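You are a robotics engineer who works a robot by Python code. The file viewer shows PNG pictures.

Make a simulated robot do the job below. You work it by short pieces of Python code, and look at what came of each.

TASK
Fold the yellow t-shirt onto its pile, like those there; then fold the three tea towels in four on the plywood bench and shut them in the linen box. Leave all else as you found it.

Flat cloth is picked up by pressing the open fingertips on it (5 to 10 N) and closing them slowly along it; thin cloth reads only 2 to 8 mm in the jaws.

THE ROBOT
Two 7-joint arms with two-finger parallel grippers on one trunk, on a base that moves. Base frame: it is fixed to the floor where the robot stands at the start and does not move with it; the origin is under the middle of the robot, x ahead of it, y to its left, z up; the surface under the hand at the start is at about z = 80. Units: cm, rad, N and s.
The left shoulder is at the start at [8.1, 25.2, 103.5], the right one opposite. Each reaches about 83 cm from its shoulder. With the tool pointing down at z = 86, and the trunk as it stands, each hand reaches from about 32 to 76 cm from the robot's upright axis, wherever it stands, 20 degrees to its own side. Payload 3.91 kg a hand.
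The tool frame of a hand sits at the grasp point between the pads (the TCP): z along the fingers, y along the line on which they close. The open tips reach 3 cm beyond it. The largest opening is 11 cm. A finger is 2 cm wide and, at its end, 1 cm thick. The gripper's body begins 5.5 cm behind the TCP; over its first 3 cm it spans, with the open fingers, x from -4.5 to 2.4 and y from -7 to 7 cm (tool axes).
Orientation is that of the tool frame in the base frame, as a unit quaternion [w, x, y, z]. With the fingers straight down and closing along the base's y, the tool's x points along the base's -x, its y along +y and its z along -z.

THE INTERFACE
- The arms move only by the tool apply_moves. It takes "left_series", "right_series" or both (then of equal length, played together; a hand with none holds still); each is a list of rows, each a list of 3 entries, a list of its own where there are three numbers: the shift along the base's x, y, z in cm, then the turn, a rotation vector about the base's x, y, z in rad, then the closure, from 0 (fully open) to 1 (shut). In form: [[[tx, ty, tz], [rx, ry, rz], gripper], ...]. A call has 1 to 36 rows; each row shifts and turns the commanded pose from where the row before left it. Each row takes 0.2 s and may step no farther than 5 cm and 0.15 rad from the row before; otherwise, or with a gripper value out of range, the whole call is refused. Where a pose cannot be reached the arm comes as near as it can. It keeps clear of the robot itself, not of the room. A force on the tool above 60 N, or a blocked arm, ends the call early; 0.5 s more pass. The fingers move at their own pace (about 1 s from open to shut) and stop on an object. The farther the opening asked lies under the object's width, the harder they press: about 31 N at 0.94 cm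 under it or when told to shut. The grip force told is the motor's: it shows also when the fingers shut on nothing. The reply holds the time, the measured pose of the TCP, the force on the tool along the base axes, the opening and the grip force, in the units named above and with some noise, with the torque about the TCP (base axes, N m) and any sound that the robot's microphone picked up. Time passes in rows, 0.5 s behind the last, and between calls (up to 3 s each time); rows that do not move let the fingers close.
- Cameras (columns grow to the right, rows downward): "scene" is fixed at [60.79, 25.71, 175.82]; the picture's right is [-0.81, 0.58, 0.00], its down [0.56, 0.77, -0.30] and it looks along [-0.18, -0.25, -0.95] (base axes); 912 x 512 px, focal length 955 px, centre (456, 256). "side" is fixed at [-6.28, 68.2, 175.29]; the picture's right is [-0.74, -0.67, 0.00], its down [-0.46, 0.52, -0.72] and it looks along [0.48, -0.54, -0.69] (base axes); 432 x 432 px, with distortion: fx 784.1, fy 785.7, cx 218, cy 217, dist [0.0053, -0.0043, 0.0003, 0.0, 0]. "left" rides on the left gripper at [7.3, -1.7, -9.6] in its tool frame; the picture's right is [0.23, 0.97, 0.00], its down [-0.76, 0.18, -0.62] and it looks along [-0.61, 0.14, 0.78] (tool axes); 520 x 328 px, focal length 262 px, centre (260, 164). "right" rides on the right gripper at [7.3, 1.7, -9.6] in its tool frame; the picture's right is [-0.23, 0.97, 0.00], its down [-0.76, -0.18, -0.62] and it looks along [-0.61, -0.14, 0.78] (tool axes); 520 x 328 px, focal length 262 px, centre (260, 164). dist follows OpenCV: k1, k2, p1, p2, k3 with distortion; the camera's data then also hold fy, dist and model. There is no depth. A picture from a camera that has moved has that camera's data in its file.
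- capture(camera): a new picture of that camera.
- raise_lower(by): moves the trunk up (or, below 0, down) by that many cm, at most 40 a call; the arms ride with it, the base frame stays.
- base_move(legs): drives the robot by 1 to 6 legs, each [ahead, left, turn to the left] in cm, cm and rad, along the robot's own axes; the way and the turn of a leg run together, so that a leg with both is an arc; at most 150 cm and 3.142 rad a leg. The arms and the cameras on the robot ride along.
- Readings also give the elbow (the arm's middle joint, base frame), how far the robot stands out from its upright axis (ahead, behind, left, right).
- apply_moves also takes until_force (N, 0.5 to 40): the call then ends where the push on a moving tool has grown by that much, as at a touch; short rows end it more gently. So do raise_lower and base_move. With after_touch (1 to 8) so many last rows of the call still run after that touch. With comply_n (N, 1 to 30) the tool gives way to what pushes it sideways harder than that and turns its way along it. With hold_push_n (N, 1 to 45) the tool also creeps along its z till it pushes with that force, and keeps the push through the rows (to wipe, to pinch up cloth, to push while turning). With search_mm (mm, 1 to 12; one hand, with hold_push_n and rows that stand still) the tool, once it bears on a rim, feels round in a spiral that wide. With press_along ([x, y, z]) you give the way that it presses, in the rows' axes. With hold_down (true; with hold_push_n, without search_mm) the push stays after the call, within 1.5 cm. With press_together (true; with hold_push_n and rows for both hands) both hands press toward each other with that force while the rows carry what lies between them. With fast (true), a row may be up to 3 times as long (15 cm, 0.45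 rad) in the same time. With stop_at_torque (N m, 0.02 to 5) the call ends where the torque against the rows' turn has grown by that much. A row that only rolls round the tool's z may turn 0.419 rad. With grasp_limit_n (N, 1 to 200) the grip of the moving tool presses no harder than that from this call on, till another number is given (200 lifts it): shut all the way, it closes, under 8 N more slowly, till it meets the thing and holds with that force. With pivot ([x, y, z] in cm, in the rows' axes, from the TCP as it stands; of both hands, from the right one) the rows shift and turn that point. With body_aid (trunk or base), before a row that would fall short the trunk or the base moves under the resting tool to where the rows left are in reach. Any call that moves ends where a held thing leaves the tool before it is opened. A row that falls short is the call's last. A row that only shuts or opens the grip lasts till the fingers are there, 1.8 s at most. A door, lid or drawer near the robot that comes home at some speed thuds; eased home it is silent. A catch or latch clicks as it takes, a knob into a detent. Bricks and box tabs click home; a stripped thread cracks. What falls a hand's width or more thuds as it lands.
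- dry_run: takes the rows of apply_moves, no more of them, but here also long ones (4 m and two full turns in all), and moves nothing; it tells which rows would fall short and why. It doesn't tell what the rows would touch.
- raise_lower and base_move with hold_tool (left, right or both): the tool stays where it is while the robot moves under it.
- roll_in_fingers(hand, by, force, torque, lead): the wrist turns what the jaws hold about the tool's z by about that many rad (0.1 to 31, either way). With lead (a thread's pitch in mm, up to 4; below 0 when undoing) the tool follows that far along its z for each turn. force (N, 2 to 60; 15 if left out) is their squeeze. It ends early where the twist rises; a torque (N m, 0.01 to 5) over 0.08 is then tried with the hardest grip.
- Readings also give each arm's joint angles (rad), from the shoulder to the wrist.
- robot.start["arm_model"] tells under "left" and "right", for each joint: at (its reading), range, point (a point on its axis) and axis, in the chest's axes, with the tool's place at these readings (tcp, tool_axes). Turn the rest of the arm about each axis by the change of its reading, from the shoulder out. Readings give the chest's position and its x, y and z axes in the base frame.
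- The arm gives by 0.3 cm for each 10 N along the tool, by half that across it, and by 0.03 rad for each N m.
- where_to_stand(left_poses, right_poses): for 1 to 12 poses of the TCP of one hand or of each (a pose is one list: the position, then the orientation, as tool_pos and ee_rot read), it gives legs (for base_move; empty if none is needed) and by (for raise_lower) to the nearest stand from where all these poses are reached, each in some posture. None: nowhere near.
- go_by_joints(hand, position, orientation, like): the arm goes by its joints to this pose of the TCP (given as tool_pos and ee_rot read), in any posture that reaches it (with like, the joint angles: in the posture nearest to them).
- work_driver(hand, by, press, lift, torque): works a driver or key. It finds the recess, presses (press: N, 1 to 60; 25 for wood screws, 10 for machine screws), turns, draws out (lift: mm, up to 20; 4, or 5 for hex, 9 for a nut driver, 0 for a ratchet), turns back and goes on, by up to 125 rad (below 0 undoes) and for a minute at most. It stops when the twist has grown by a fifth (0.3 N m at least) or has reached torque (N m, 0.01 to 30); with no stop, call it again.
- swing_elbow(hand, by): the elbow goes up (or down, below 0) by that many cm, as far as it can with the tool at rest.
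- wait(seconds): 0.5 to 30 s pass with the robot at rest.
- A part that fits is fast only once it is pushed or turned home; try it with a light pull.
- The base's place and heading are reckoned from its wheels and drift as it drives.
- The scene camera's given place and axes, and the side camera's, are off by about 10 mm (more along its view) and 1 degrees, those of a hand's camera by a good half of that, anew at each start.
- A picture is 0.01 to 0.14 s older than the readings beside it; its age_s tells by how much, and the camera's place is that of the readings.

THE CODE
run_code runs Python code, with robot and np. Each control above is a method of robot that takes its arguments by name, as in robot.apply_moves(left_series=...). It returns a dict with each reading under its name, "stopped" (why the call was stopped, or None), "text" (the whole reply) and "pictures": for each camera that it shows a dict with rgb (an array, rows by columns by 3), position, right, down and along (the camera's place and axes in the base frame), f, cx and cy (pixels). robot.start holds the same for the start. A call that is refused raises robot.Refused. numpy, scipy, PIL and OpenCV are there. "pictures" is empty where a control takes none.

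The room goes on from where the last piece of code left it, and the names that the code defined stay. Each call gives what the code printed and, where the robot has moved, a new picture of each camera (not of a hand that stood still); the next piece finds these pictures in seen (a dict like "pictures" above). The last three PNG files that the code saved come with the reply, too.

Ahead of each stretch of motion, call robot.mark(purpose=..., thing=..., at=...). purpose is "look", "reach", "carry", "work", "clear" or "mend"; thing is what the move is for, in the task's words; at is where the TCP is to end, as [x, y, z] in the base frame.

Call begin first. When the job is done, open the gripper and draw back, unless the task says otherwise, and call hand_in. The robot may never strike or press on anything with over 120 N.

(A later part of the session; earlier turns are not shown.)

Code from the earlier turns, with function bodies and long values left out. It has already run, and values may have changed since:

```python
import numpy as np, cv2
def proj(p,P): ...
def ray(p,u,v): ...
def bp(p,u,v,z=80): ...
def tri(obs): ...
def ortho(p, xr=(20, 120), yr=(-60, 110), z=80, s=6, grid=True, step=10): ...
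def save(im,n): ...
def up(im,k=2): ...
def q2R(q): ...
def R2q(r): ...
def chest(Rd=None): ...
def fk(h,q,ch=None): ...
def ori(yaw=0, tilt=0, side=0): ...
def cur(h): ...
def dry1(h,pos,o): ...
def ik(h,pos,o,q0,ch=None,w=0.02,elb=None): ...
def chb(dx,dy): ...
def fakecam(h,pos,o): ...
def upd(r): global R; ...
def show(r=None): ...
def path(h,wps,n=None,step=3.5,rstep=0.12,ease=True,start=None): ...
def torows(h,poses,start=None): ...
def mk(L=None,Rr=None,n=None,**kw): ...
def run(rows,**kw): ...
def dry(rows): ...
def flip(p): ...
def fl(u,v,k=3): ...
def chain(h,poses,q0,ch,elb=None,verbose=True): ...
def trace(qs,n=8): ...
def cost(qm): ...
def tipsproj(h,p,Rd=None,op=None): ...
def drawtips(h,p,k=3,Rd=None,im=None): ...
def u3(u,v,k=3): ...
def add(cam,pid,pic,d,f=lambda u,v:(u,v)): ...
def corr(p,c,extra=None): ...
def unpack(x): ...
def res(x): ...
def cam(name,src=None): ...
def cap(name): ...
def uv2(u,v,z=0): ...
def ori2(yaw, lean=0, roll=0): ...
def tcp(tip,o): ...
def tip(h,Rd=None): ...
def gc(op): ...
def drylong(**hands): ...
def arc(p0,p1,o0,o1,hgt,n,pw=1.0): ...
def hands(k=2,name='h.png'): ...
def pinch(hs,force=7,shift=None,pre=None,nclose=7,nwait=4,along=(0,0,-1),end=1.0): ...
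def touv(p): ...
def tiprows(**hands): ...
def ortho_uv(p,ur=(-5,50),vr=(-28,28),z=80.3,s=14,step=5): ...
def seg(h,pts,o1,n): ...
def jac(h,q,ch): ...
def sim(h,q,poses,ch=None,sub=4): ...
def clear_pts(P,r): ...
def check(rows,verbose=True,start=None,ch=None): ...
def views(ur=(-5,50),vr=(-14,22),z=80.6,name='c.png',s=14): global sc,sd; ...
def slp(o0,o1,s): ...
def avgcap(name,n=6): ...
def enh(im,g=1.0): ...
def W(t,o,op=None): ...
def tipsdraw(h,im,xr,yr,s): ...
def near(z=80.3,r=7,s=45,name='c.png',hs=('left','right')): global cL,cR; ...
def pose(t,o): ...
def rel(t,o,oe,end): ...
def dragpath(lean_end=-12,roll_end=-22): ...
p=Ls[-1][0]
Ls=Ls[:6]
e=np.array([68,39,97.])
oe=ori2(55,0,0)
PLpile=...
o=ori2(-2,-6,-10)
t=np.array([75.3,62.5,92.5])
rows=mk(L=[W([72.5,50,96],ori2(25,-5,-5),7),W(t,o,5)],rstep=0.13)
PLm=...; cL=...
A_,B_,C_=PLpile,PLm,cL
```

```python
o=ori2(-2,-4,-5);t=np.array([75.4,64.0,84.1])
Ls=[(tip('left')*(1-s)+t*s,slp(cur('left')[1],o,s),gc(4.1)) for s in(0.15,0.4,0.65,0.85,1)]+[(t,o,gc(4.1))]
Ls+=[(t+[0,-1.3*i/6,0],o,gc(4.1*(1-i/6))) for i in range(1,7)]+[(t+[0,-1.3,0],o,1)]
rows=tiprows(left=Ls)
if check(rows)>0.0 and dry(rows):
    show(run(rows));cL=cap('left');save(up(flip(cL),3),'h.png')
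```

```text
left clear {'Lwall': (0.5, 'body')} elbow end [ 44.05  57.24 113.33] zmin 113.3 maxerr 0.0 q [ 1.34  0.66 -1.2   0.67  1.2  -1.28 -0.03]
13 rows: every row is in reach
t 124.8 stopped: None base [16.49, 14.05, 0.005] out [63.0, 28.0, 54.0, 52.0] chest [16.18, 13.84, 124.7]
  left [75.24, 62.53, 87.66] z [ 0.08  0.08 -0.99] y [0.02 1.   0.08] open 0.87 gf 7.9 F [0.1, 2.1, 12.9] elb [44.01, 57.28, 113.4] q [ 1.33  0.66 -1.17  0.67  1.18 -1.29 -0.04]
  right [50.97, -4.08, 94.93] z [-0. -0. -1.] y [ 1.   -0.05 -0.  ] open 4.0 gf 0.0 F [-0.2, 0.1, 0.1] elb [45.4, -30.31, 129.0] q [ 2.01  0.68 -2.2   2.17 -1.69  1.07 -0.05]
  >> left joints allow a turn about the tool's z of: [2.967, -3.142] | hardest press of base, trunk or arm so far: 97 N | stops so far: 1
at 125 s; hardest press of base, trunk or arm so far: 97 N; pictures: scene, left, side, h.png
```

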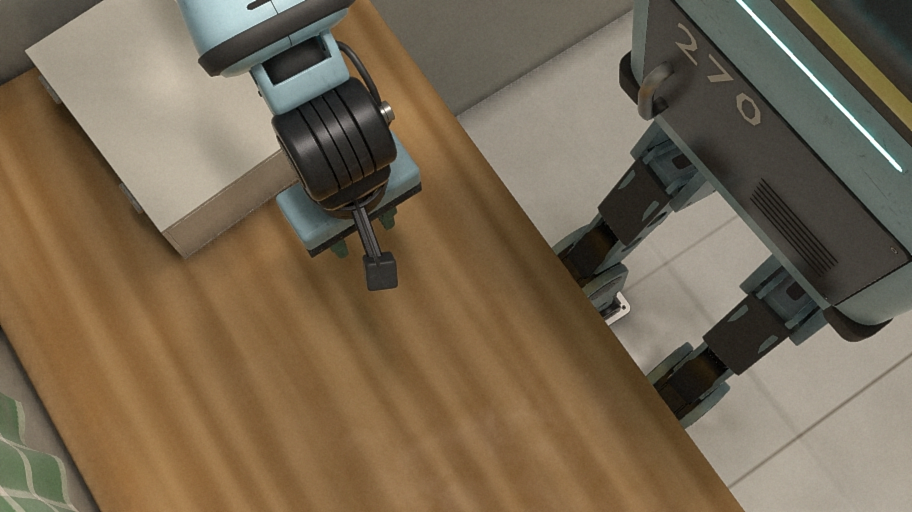

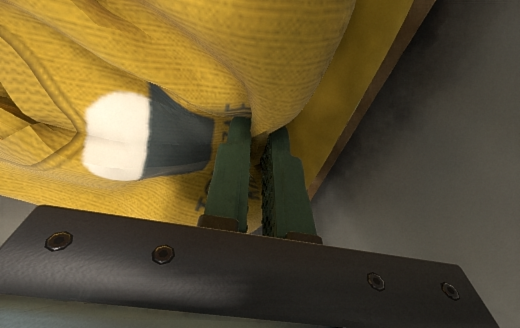

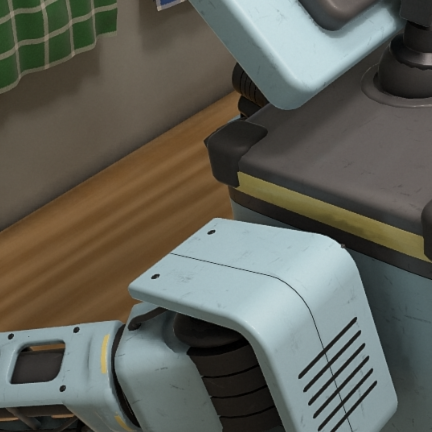

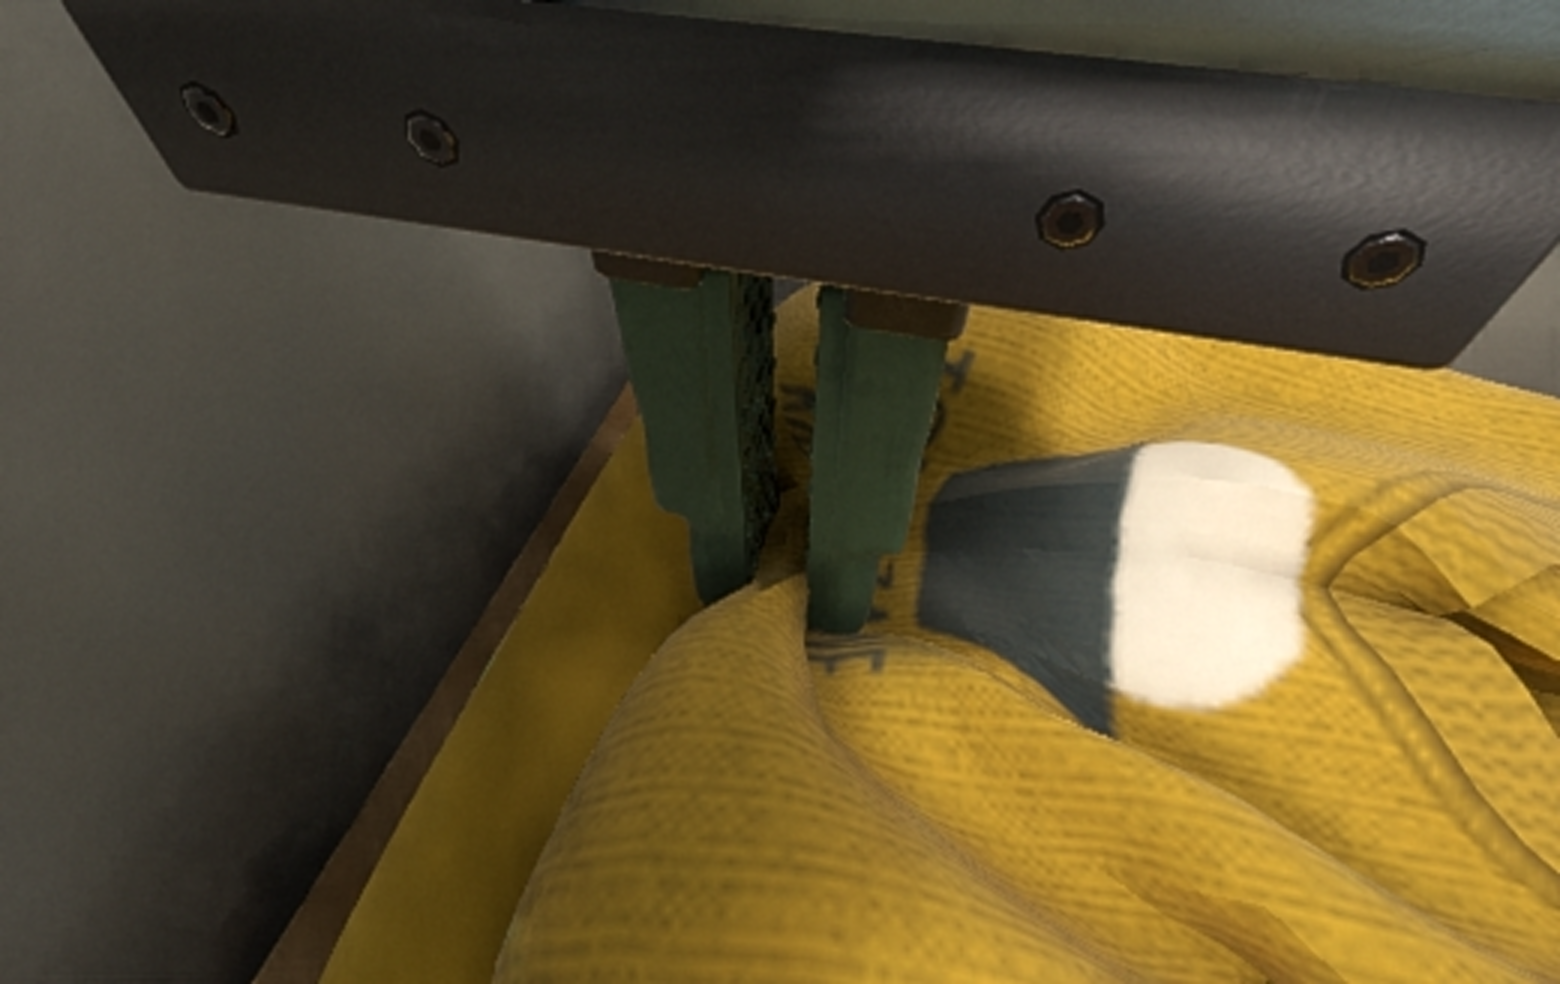

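```python
o0=cur('left')[1];o=ori2(-2,-5,-24);t0=tip('left');t=np.array([75.5,66.9,85.9])
Ls=[(t0+[0,0,0.7],slp(o0,o,0.1),1)]+[(np.array([t[0],t0[1]+(t[1]-t0[1])*s,t[2]]),slp(o0,o,min(1,0.25+0.85*s)),1) for s in(0.1,0.3,0.5,0.7,0.88,1)]
Ls+=[(t+[0,0,-0.3],o,1),(t+[0,0.2,-0.2],o,gc(2.2)),(t+[0,0.4,0.3],o,gc(3.6)),(t+[0,0.1,1.8],o,gc(4.4)),(t+[0,-0.7,4],o,gc(4.6))]
p=Ls[-1][0];e=np.array([75.3,53.5,92.5]);oe=ori2(-92.7,8,0)
for i in range(1,15):
    s=i/14;Ls.append((np.array([p[0]+(e[0]-p[0])*s,p[1]+(e[1]-p[1])*(1-(1-s)**1.6),p[2]+(e[2]-p[2])*(1-(1-s)**3)]),slp(o,oe,s),gc(4.6+1.0*s)))
rows=tiprows(left=Ls)
if check(rows)>0.0 and dry(rows):
    show(run(rows));cL=cap('left');save(up(flip(cL),3),'h.png');save(tipsdraw('left',ortho(cL,(60,92),(38,70),86,20,step=5),(60,92),(38,70),20),'c.png')
```

```text
left clear {'Lwall': (0.5, 'body'), 'back': (5.0, 'body')} elbow end [ 45.25  57.32 117.59] zmin 113.6 maxerr 0.0 q [ 1.51  0.67 -1.38  1.    1.25 -1.52 -1.29]
26 rows: every row is in reach
t 130.5 stopped: None base [16.48, 14.04, 0.005] out [65.0, 28.0, 50.0, 52.0] chest [16.24, 13.92, 124.74]
  left [75.2, 52.92, 94.88] z [ 0.01  0.14 -0.99] y [ 1.   -0.05  0.  ] open 5.52 gf 0.1 F [-0.2, -0.4, 0.3] elb [45.3, 57.5, 117.69] q [ 1.52  0.67 -1.43  1.01  1.27 -1.49 -1.27]
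  right [51.03, -4.06, 94.95] z [-0.   -0.01 -1.  ] y [ 1.   -0.05 -0.  ] open 4.0 gf 0.1 F [-0.1, 0.1, -0.4] elb [45.29, -30.3, 129.0] q [ 2.01  0.68 -2.2   2.17 -1.69  1.07 -0.05]
  >> left joints allow a turn about the tool's z of: [1.745, -4.363] | hardest press of base, trunk or arm so far: 97 N | stops so far: 1
at 130 s; hardest press of base, trunk or arm so far: 97 N; pictures: scene, left, side, h.png, c.png
```

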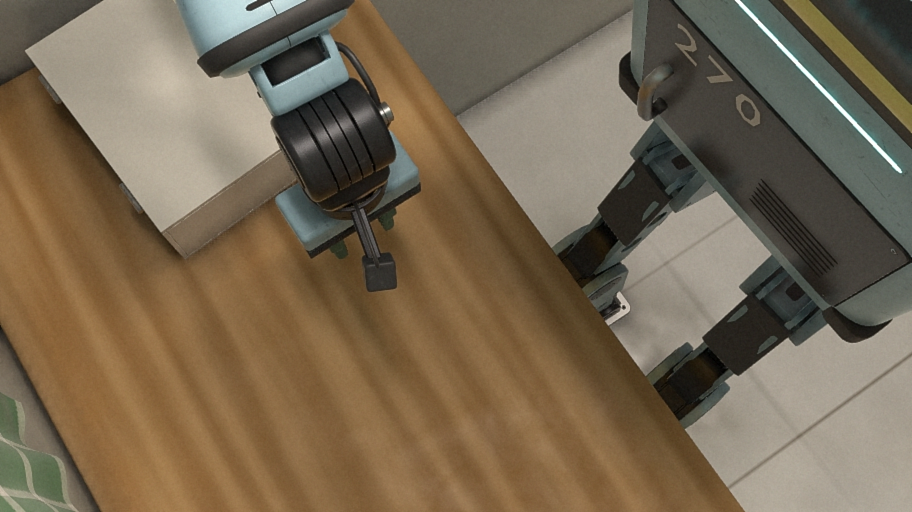

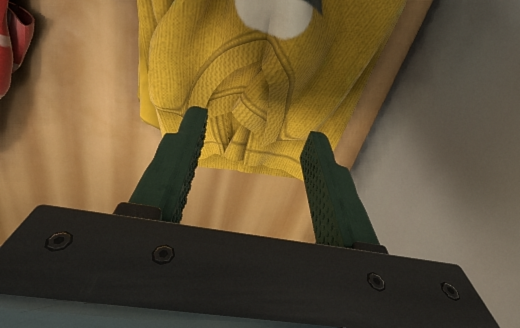

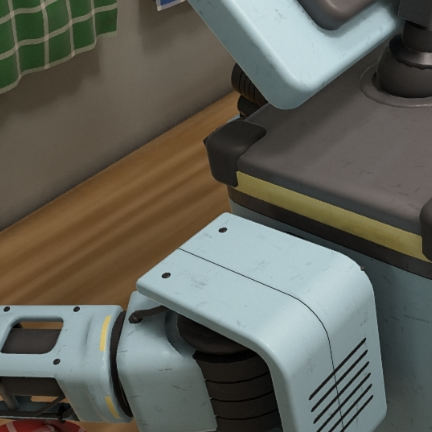

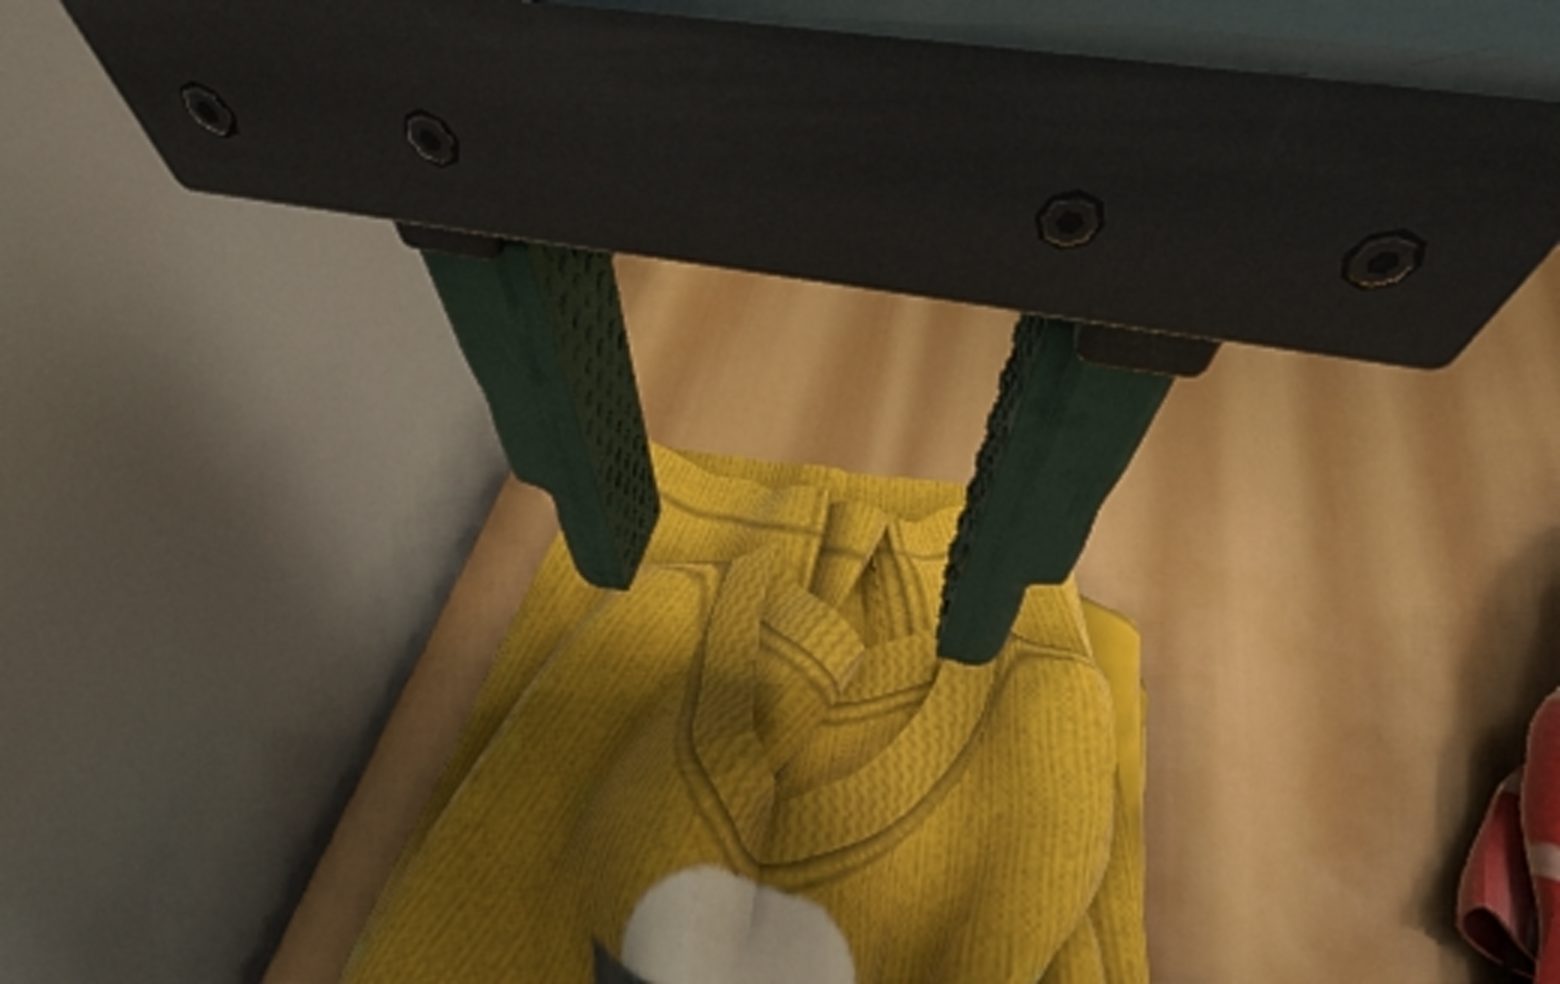

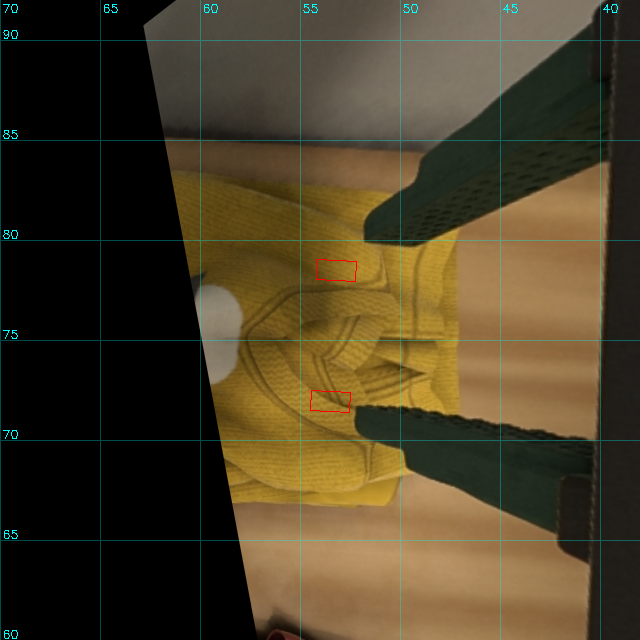

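```python
o=ori2(-92.7,4,0);t=np.array([74.8,52.7,86.0])
run(tiprows(left=[(tip('left')*(1-s)+t*s,slp(cur('left')[1],o,s),gc(6.4)) for s in(0.25,0.6,0.85,1)]))
g0=gc(6.4)
rr=[[[0,0,-0.3],[0,0,0],g0]]*2+[[[0,0,0],[0,0,0],g0]]*5+[[[0.03,0,0],[0,0,0],g0*(1-(i+1)/12)] for i in range(12)]+[[[0,0,0],[0,0,0],0.0]]
show(run({'left_series':rr},hold_push_n=5,press_along=[0,0,-1]))
cL=cap('left');save(up(flip(cL),3),'h.png');print(tip('left'))
```

```text
t 136.1 stopped: None base [16.48, 14.04, 0.005] out [66.0, 28.0, 48.0, 52.0] chest [16.19, 13.89, 124.74]
  left [75.14, 52.46, 87.7] z [ 0.01  0.07 -1.  ] y [ 1.   -0.05  0.01] open 10.91 gf 0.1 F [-0.5, -0.3, 4.8] elb [45.38, 55.59, 114.1] q [ 1.4   0.6  -1.39  0.86  1.28 -1.36 -1.35]
  right [50.99, -4.08, 94.95] z [-0.   -0.01 -1.  ] y [ 1.   -0.05 -0.  ] open 4.0 gf 0.1 F [-0.1, 0.0, -0.4] elb [45.29, -30.3, 129.0] q [ 2.01  0.68 -2.2   2.17 -1.69  1.07 -0.05]
  >> left joints allow a turn about the tool's z of: [1.571, -4.363] | hardest press of base, trunk or arm so far: 97 N | stops so far: 1
[75.17 52.68 84.71]
at 136 s; hardest press of base, trunk or arm so far: 97 N; pictures: scene, left, side, h.png
```

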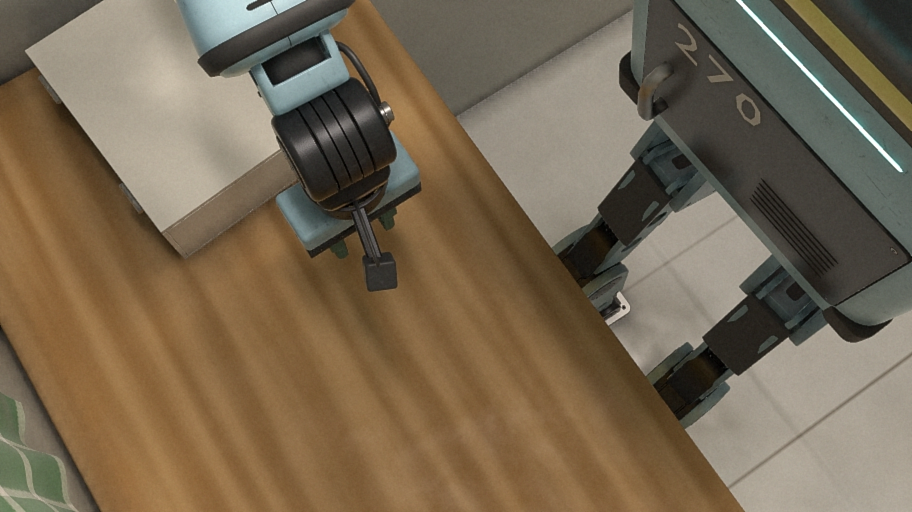

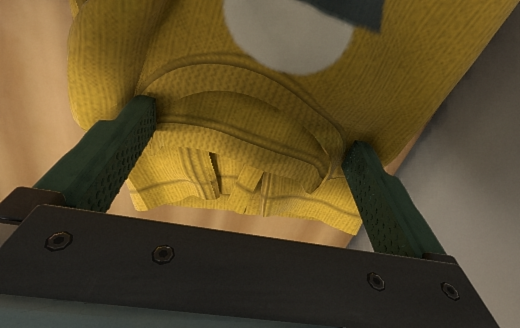

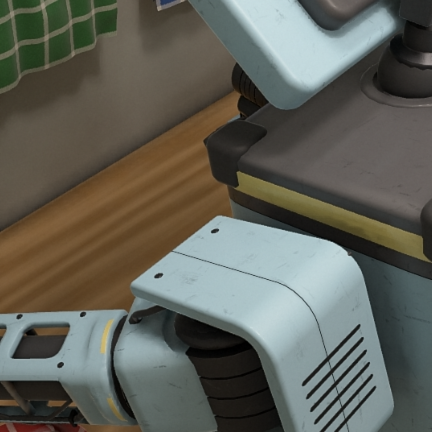

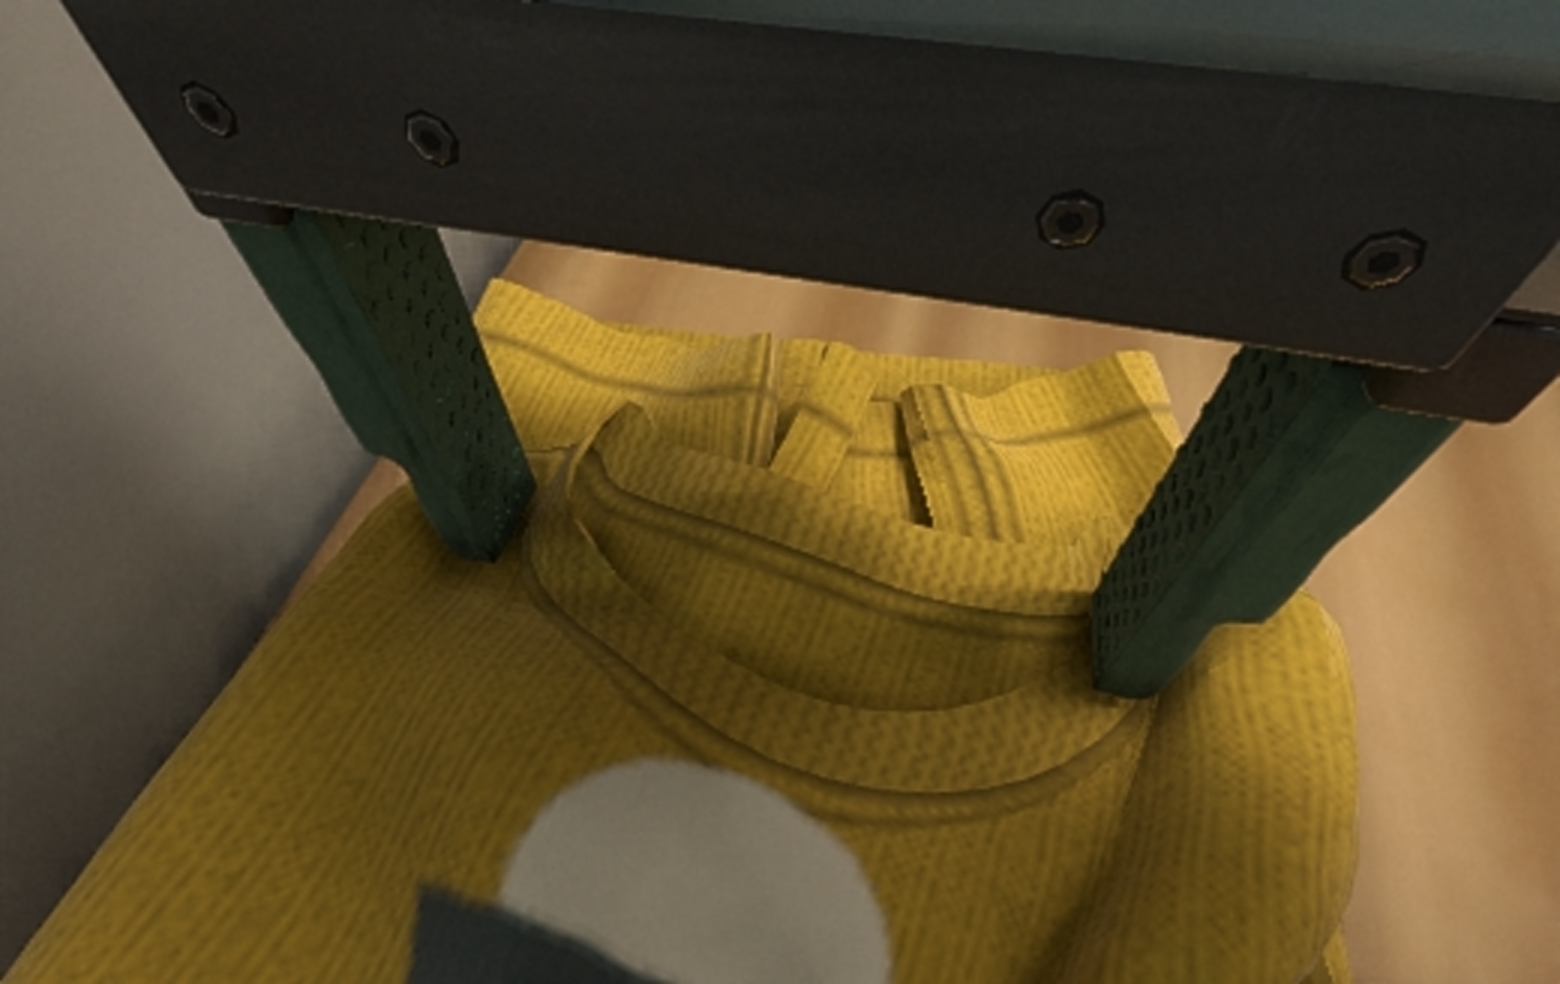

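```python
for k,(u,v,z) in dict(hemfar=(495,279,85),hemmid=(830,342,84),hemnear=(1152,352,85),shfar=(545,452,85.2),collarfar=(637,405,85.8),backneck=(900,520,86),sidefar=(230,680,86),sidenear=(1357,750,86),white=(660,759,87),wrinkle=(830,380,84.8),flapfar=(772,380,85),flapnear=(905,400,85)).items(): print(k,bp(cL,*fl(u,v),z))
```

```text
hemfar [83.47 46.08 85.  ]
hemmid [75.32 45.84 84.  ]
hemnear [68.24 45.97 85.  ]
shfar [80.34 50.98 85.2 ]
collarfar [78.62 49.96 85.8 ]
backneck [73.25 51.87 86.  ]
sidefar [83.24 56.62 86.  ]
sidenear [66.39 54.64 86.  ]
white [76.06 56.82 87.  ]
wrinkle [75.06 47.77 84.8 ]
flapfar [76.27 48.16 85.  ]
flapnear [73.4  48.24 85.  ]
at 136 s; hardest press of base, trunk or arm so far: 97 N; pictures: none, as the robot has not moved
```

```python
rr=[[[0.02,-0.35,0],[0,0,0],0.0] for i in range(9)]+[[[0,0,0],[0,0,0],0.0]]
show(run({'left_series':rr},hold_push_n=3.5,press_along=[0,0,-1]))
cL=cap('left');save(up(flip(cL),2),'a.png')
t0=tip('left');o=cur('left')[1];e=np.array([74,57,98.]);oe=ori2(-92.7,16,-6)
Ls=[(t0+[0,0,0.8],o,0),(t0+[0,0,2.5],o,0)]+[(np.array([t0[0]+(e[0]-t0[0])*s,t0[1]+(e[1]-t0[1])*s**1.5,t0[2]+2.5+(e[2]-t0[2]-2.5)*s]),slp(o,oe,s),0) for s in(0.25,0.5,0.72,0.9,1)]
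rows=tiprows(left=Ls)
if check(rows)>0.5 and dry(rows):
    robot.mark(purpose='clear',thing='the yellow t-shirt on its pile',at=[float(v) for v in tcp(e,oe)])
    show(run(rows));cL=cap('left');PLtop=cL;save(up(flip(cL),3),'h.png');save(ortho(cL,(60,92),(38,72),86,20,step=5),'c.png')
```

```text
t 138.9 stopped: None base [16.49, 14.04, 0.005] out [66.0, 28.0, 47.0, 52.0] chest [16.22, 13.92, 124.74]
  left [75.3, 49.39, 87.56] z [ 0.01  0.08 -1.  ] y [ 1.   -0.05  0.  ] open 10.94 gf 0.5 F [-0.1, 1.0, 2.2] elb [45.9, 54.51, 113.8] q [ 1.4   0.57 -1.39  0.89  1.26 -1.37 -1.28]
  right [51.02, -4.06, 94.97] z [-0.   -0.01 -1.  ] y [ 1.   -0.05 -0.  ] open 4.0 gf 0.1 F [-0.2, 0.0, -0.5] elb [45.29, -30.3, 129.0] q [ 2.01  0.68 -2.2   2.17 -1.69  1.07 -0.05]
  >> left joints allow a turn about the tool's z of: [1.745, -4.363] | hardest press of base, trunk or arm so far: 97 N | stops so far: 1
left clear {'Lwall': (3.1, 'elb'), 'back': (5.5, 'body')} elbow end [ 42.44  61.67 120.08] zmin 114.2 maxerr 0.0 q [ 1.58  0.83 -1.41  1.28  1.14 -1.56 -1.18]
7 rows: every row is in reach
t 140.8 stopped: None base [16.48, 14.04, 0.005] out [64.0, 28.0, 55.0, 52.0] chest [16.24, 13.92, 124.73]
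  left [73.69, 56.18, 100.75] z [ 0.11  0.26 -0.96] y [ 0.99 -0.07  0.1 ] open 10.94 gf 0.1 F [-0.2, 0.0, 0.3] elb [42.48, 61.59, 119.92] q [ 1.58  0.83 -1.4   1.28  1.15 -1.56 -1.19]
  right [51.02, -4.06, 94.95] z [-0.   -0.01 -1.  ] y [ 1.   -0.05 -0.  ] open 4.0 gf 0.1 F [0.0, 0.0, -0.7] elb [45.29, -30.3, 129.0] q [ 2.01  0.68 -2.2   2.17 -1.69  1.07 -0.05]
  >> left joints allow a turn about the tool's z of: [1.745, -5.411] | hardest press of base, trunk or arm so far: 97 N | stops so far: 1
at 141 s; hardest press of base, trunk or arm so far: 97 N; pictures: scene, left, side, a.png, h.png, c.png
```

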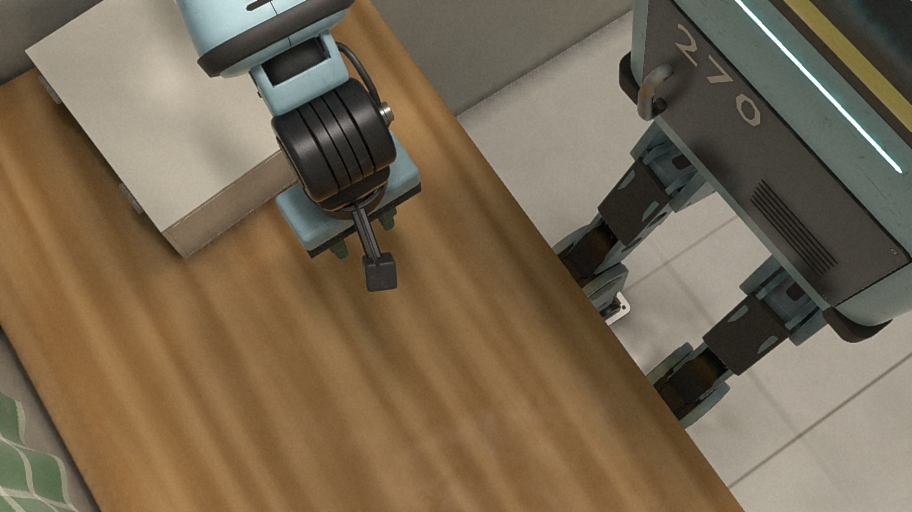

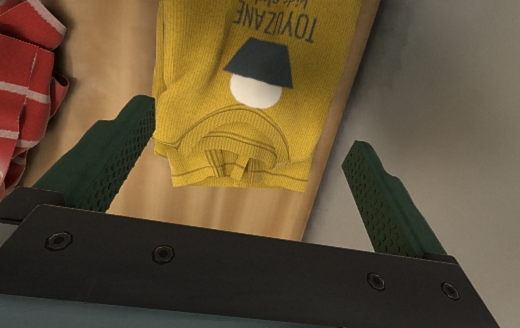

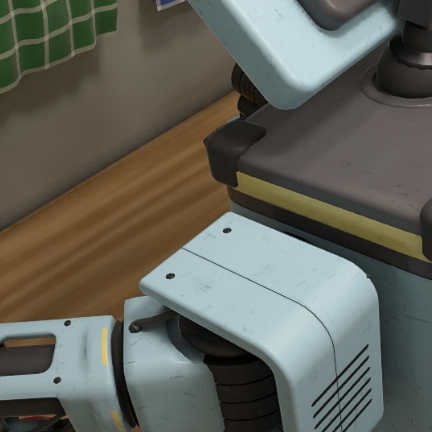

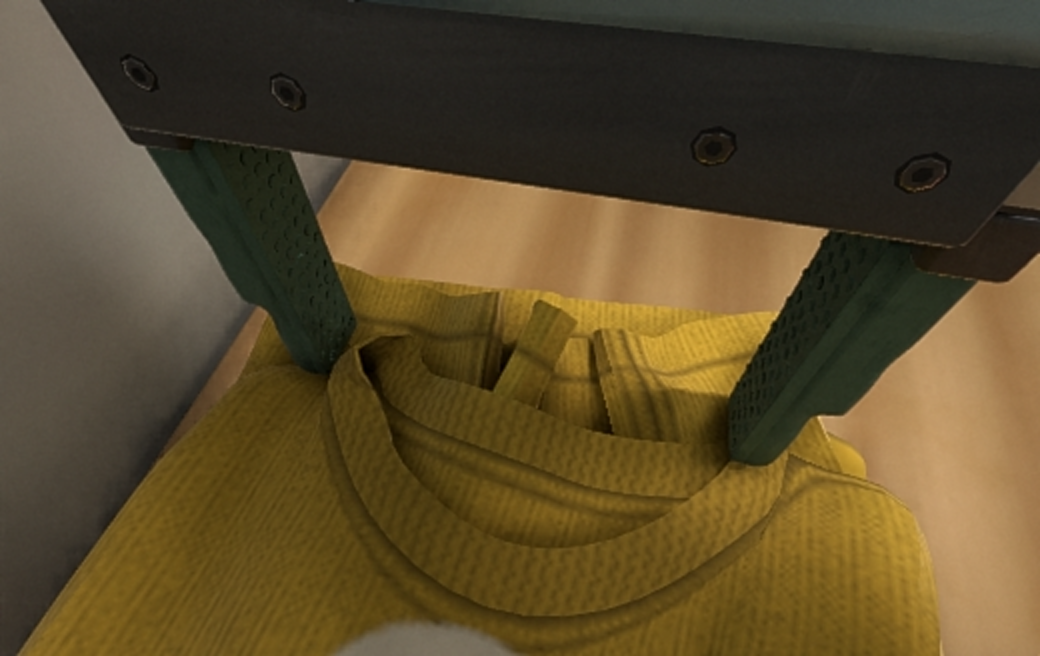

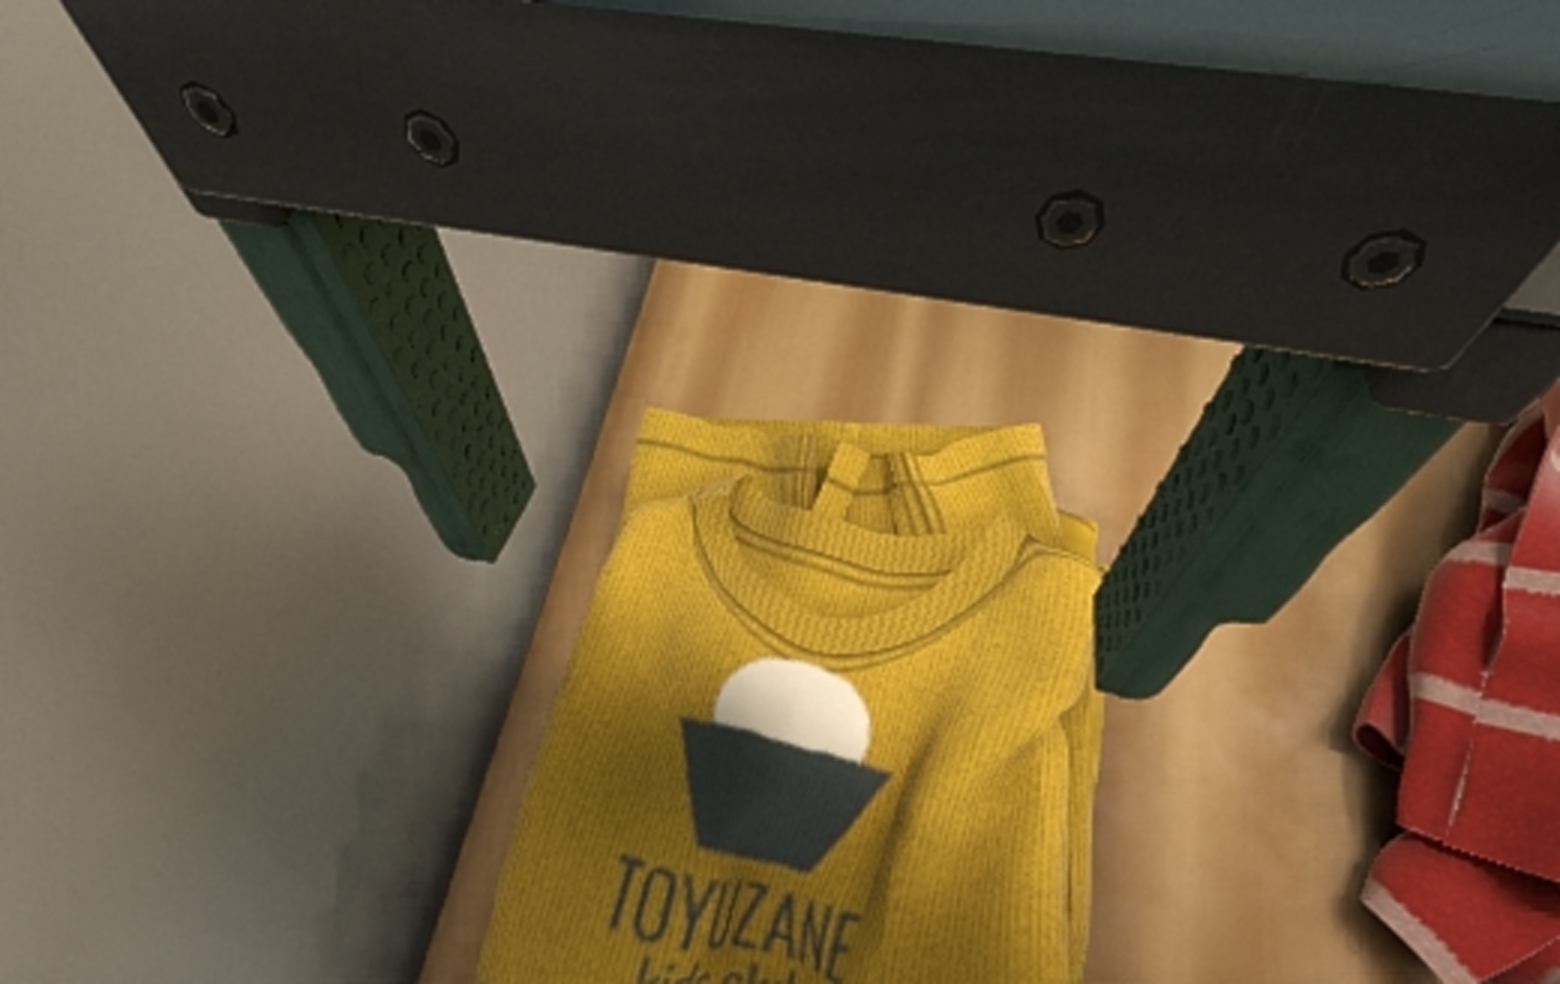

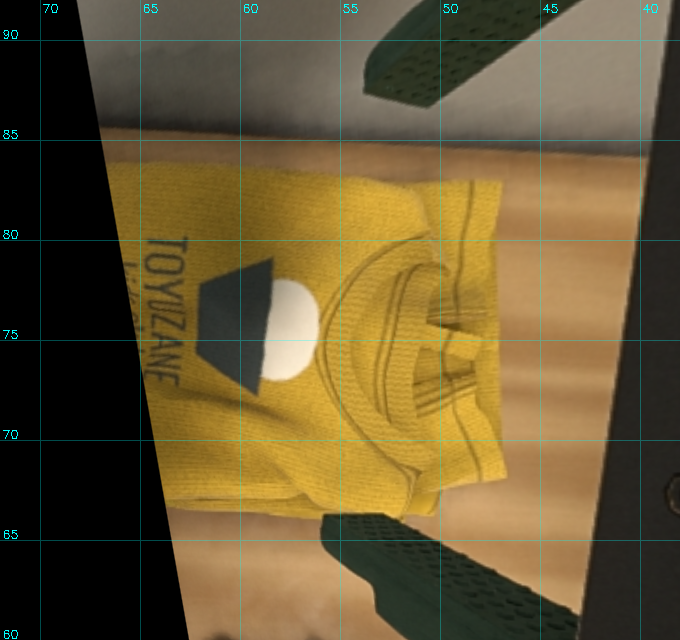

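```python
o=ori2(-2.7,-6,-3);t=np.array([67.4,52.4,88.3])
rows=mk(L=[W([72,53,93],ori2(-45,4,-4),6),W(t,o,3.6)],rstep=0.135)
if check(rows)>1.0 and dry(rows):
    robot.mark(purpose='mend',thing="the yellow t-shirt's shoulders on the pile",at=[float(v) for v in tcp(t,o)])
    show(run(rows));near(z=86,r=9,s=35,hs=('left',))
```

```text
left clear {'Lwall': (0.5, 'elb')} elbow end [ 37.42  64.49 114.21] zmin 114.2 maxerr 0.0 q [ 1.24  0.95 -1.22  1.52  1.18 -1.4   0.51]
at 141 s; hardest press of base, trunk or arm so far: 97 N; pictures: none, as the robot has not moved
```

```python
o=ori2(-2.7,5,-6)
rows=mk(L=[W([72,53,93],ori2(-45,8,-4),6),W(t,o,3.6)],rstep=0.135)
if check(rows)>2.0 and dry(rows):
    robot.mark(purpose='mend',thing="the yellow t-shirt's shoulders on the pile",at=[float(v) for v in tcp(t,o)])
    show(run(rows));near(z=86,r=9,s=35,hs=('left',))
```

```text
left clear {'Lwall': (3.4, 'elb')} elbow end [ 40.81  61.46 114.09] zmin 114.1 maxerr 0.0 q [ 1.31  0.82 -1.26  1.33  1.22 -1.59  0.43]
14 rows: every row is in reach
t 144.1 stopped: None base [16.48, 14.04, 0.005] out [58.0, 28.0, 55.0, 52.0] chest [16.25, 13.92, 124.72]
  left [67.65, 52.04, 91.26] z [-0.08  0.11 -0.99] y [0.06 0.99 0.11] open 3.56 gf 0.0 F [0.1, -0.1, 0.1] elb [40.79, 61.39, 113.91] q [ 1.31  0.81 -1.24  1.33  1.21 -1.6   0.43]
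  right [51.03, -4.06, 94.96] z [-0.   -0.01 -1.  ] y [ 1.   -0.05 -0.  ] open 4.0 gf 0.1 F [-0.4, -0.1, -0.4] elb [45.29, -30.3, 129.0] q [ 2.01  0.68 -2.2   2.17 -1.69  1.07 -0.05]
  >> left joints allow a turn about the tool's z of: [3.316, -2.618] | hardest press of base, trunk or arm so far: 97 N | stops so far: 1
left tip [67.4  52.37 88.29]
at 144 s; hardest press of base, trunk or arm so far: 97 N; pictures: scene, left, side, h.png, c.png
```

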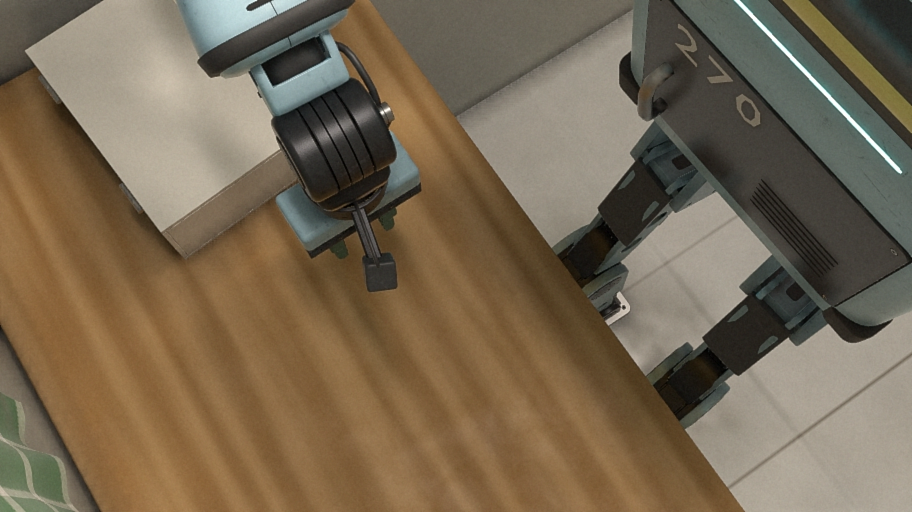

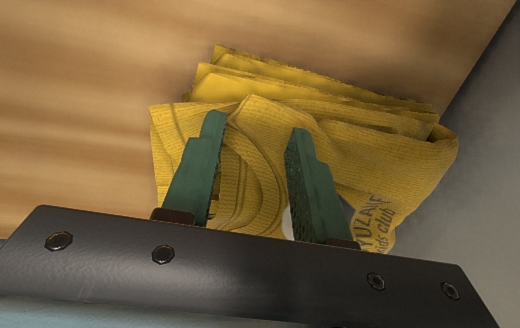

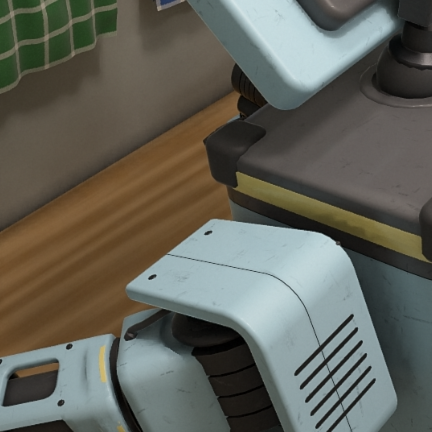

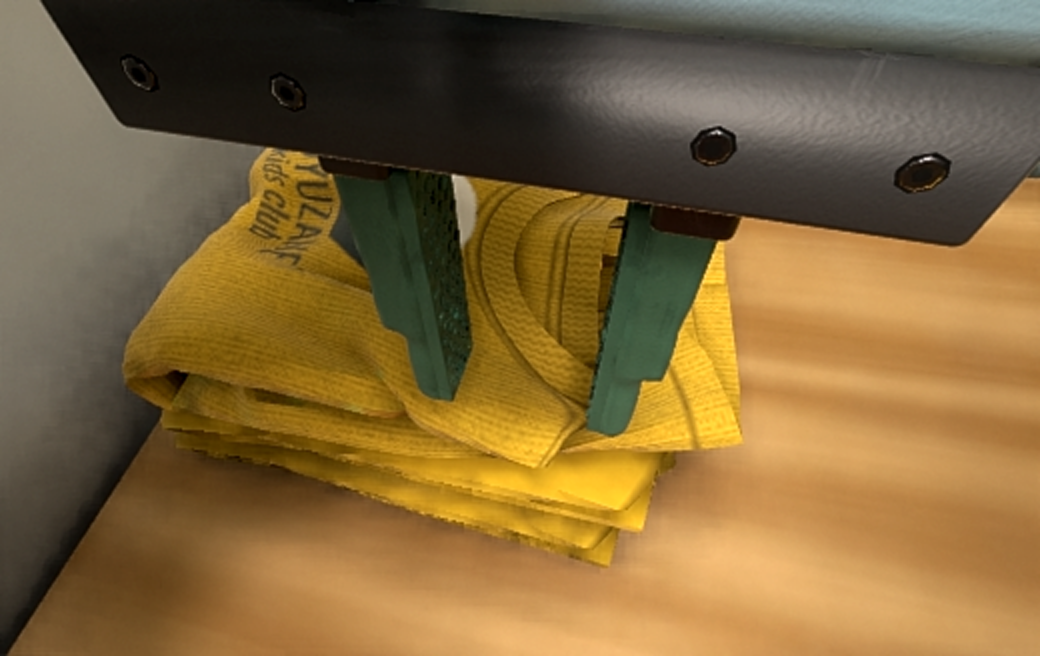

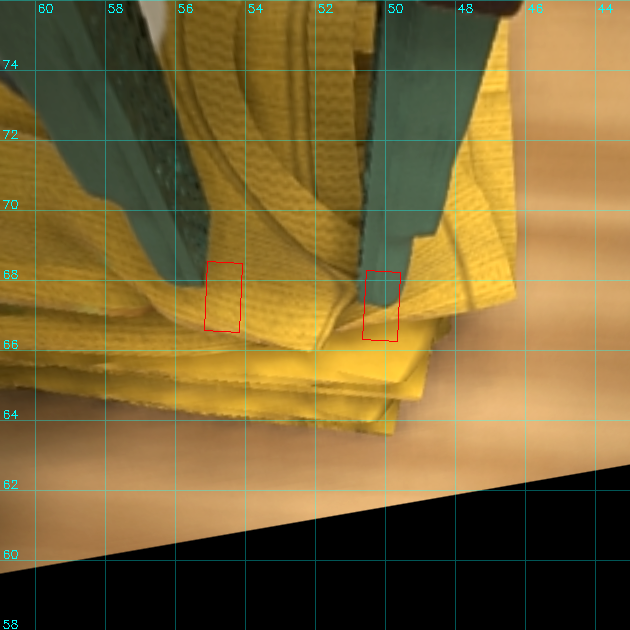

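```python
def softpinch(h,t,o,op,shift,napp=3):
    t0=tip(h);o0=cur(h)[1];t=np.array(t,float);shift=np.array(shift,float)
    ws=[(t0*(1-s)+t*s,slp(o0,o,s),gc(op)) for s in np.sin(np.arange(1,napp+1)/napp*np.pi/2)]+[(t,o,gc(op))]
    ws+=[(t+shift*i/5,o,gc(op*(1-i/5))) for i in range(1,6)]+[(t+shift,o,1)]
    return tiprows(**{h:ws})
o=ori2(-2.7,3,0)
rows=softpinch('left',[67.1,52.5,84.9],o,3.6,[0,1.2,0])
if check(rows)>1.5 and dry(rows):
    show(run(rows));near(z=85.5,r=9,s=35,hs=('left',))
```

```text
left clear {'Lwall': (2.6, 'elb')} elbow end [ 39.21  62.34 112.69] zmin 112.5 maxerr 0.0 q [ 1.23  0.85 -1.21  1.28  1.27 -1.46  0.34]
10 rows: every row is in reach
t 146.2 stopped: None base [16.48, 14.04, 0.005] out [57.0, 28.0, 56.0, 52.0] chest [16.23, 13.9, 124.72]
  left [67.25, 53.69, 87.93] z [-0.05 -0.   -1.  ] y [ 0.05  1.   -0.  ] open 0.34 gf 19.2 F [-0.6, -1.5, 2.4] elb [39.2, 62.32, 112.61] q [ 1.22  0.85 -1.19  1.28  1.27 -1.47  0.33]
  right [51.01, -4.08, 94.94] z [-0.   -0.01 -1.  ] y [ 1.   -0.05 -0.  ] open 4.0 gf 0.1 F [-0.4, 0.0, -0.6] elb [45.29, -30.3, 129.0] q [ 2.01  0.68 -2.2   2.17 -1.69  1.07 -0.05]
  >> left joints allow a turn about the tool's z of: [3.316, -2.618] | hardest press of base, trunk or arm so far: 97 N | stops so far: 1
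left tip [67.09 53.69 84.93]
at 146 s; hardest press of base, trunk or arm so far: 97 N; pictures: scene, left, side, h.png, c.png
```

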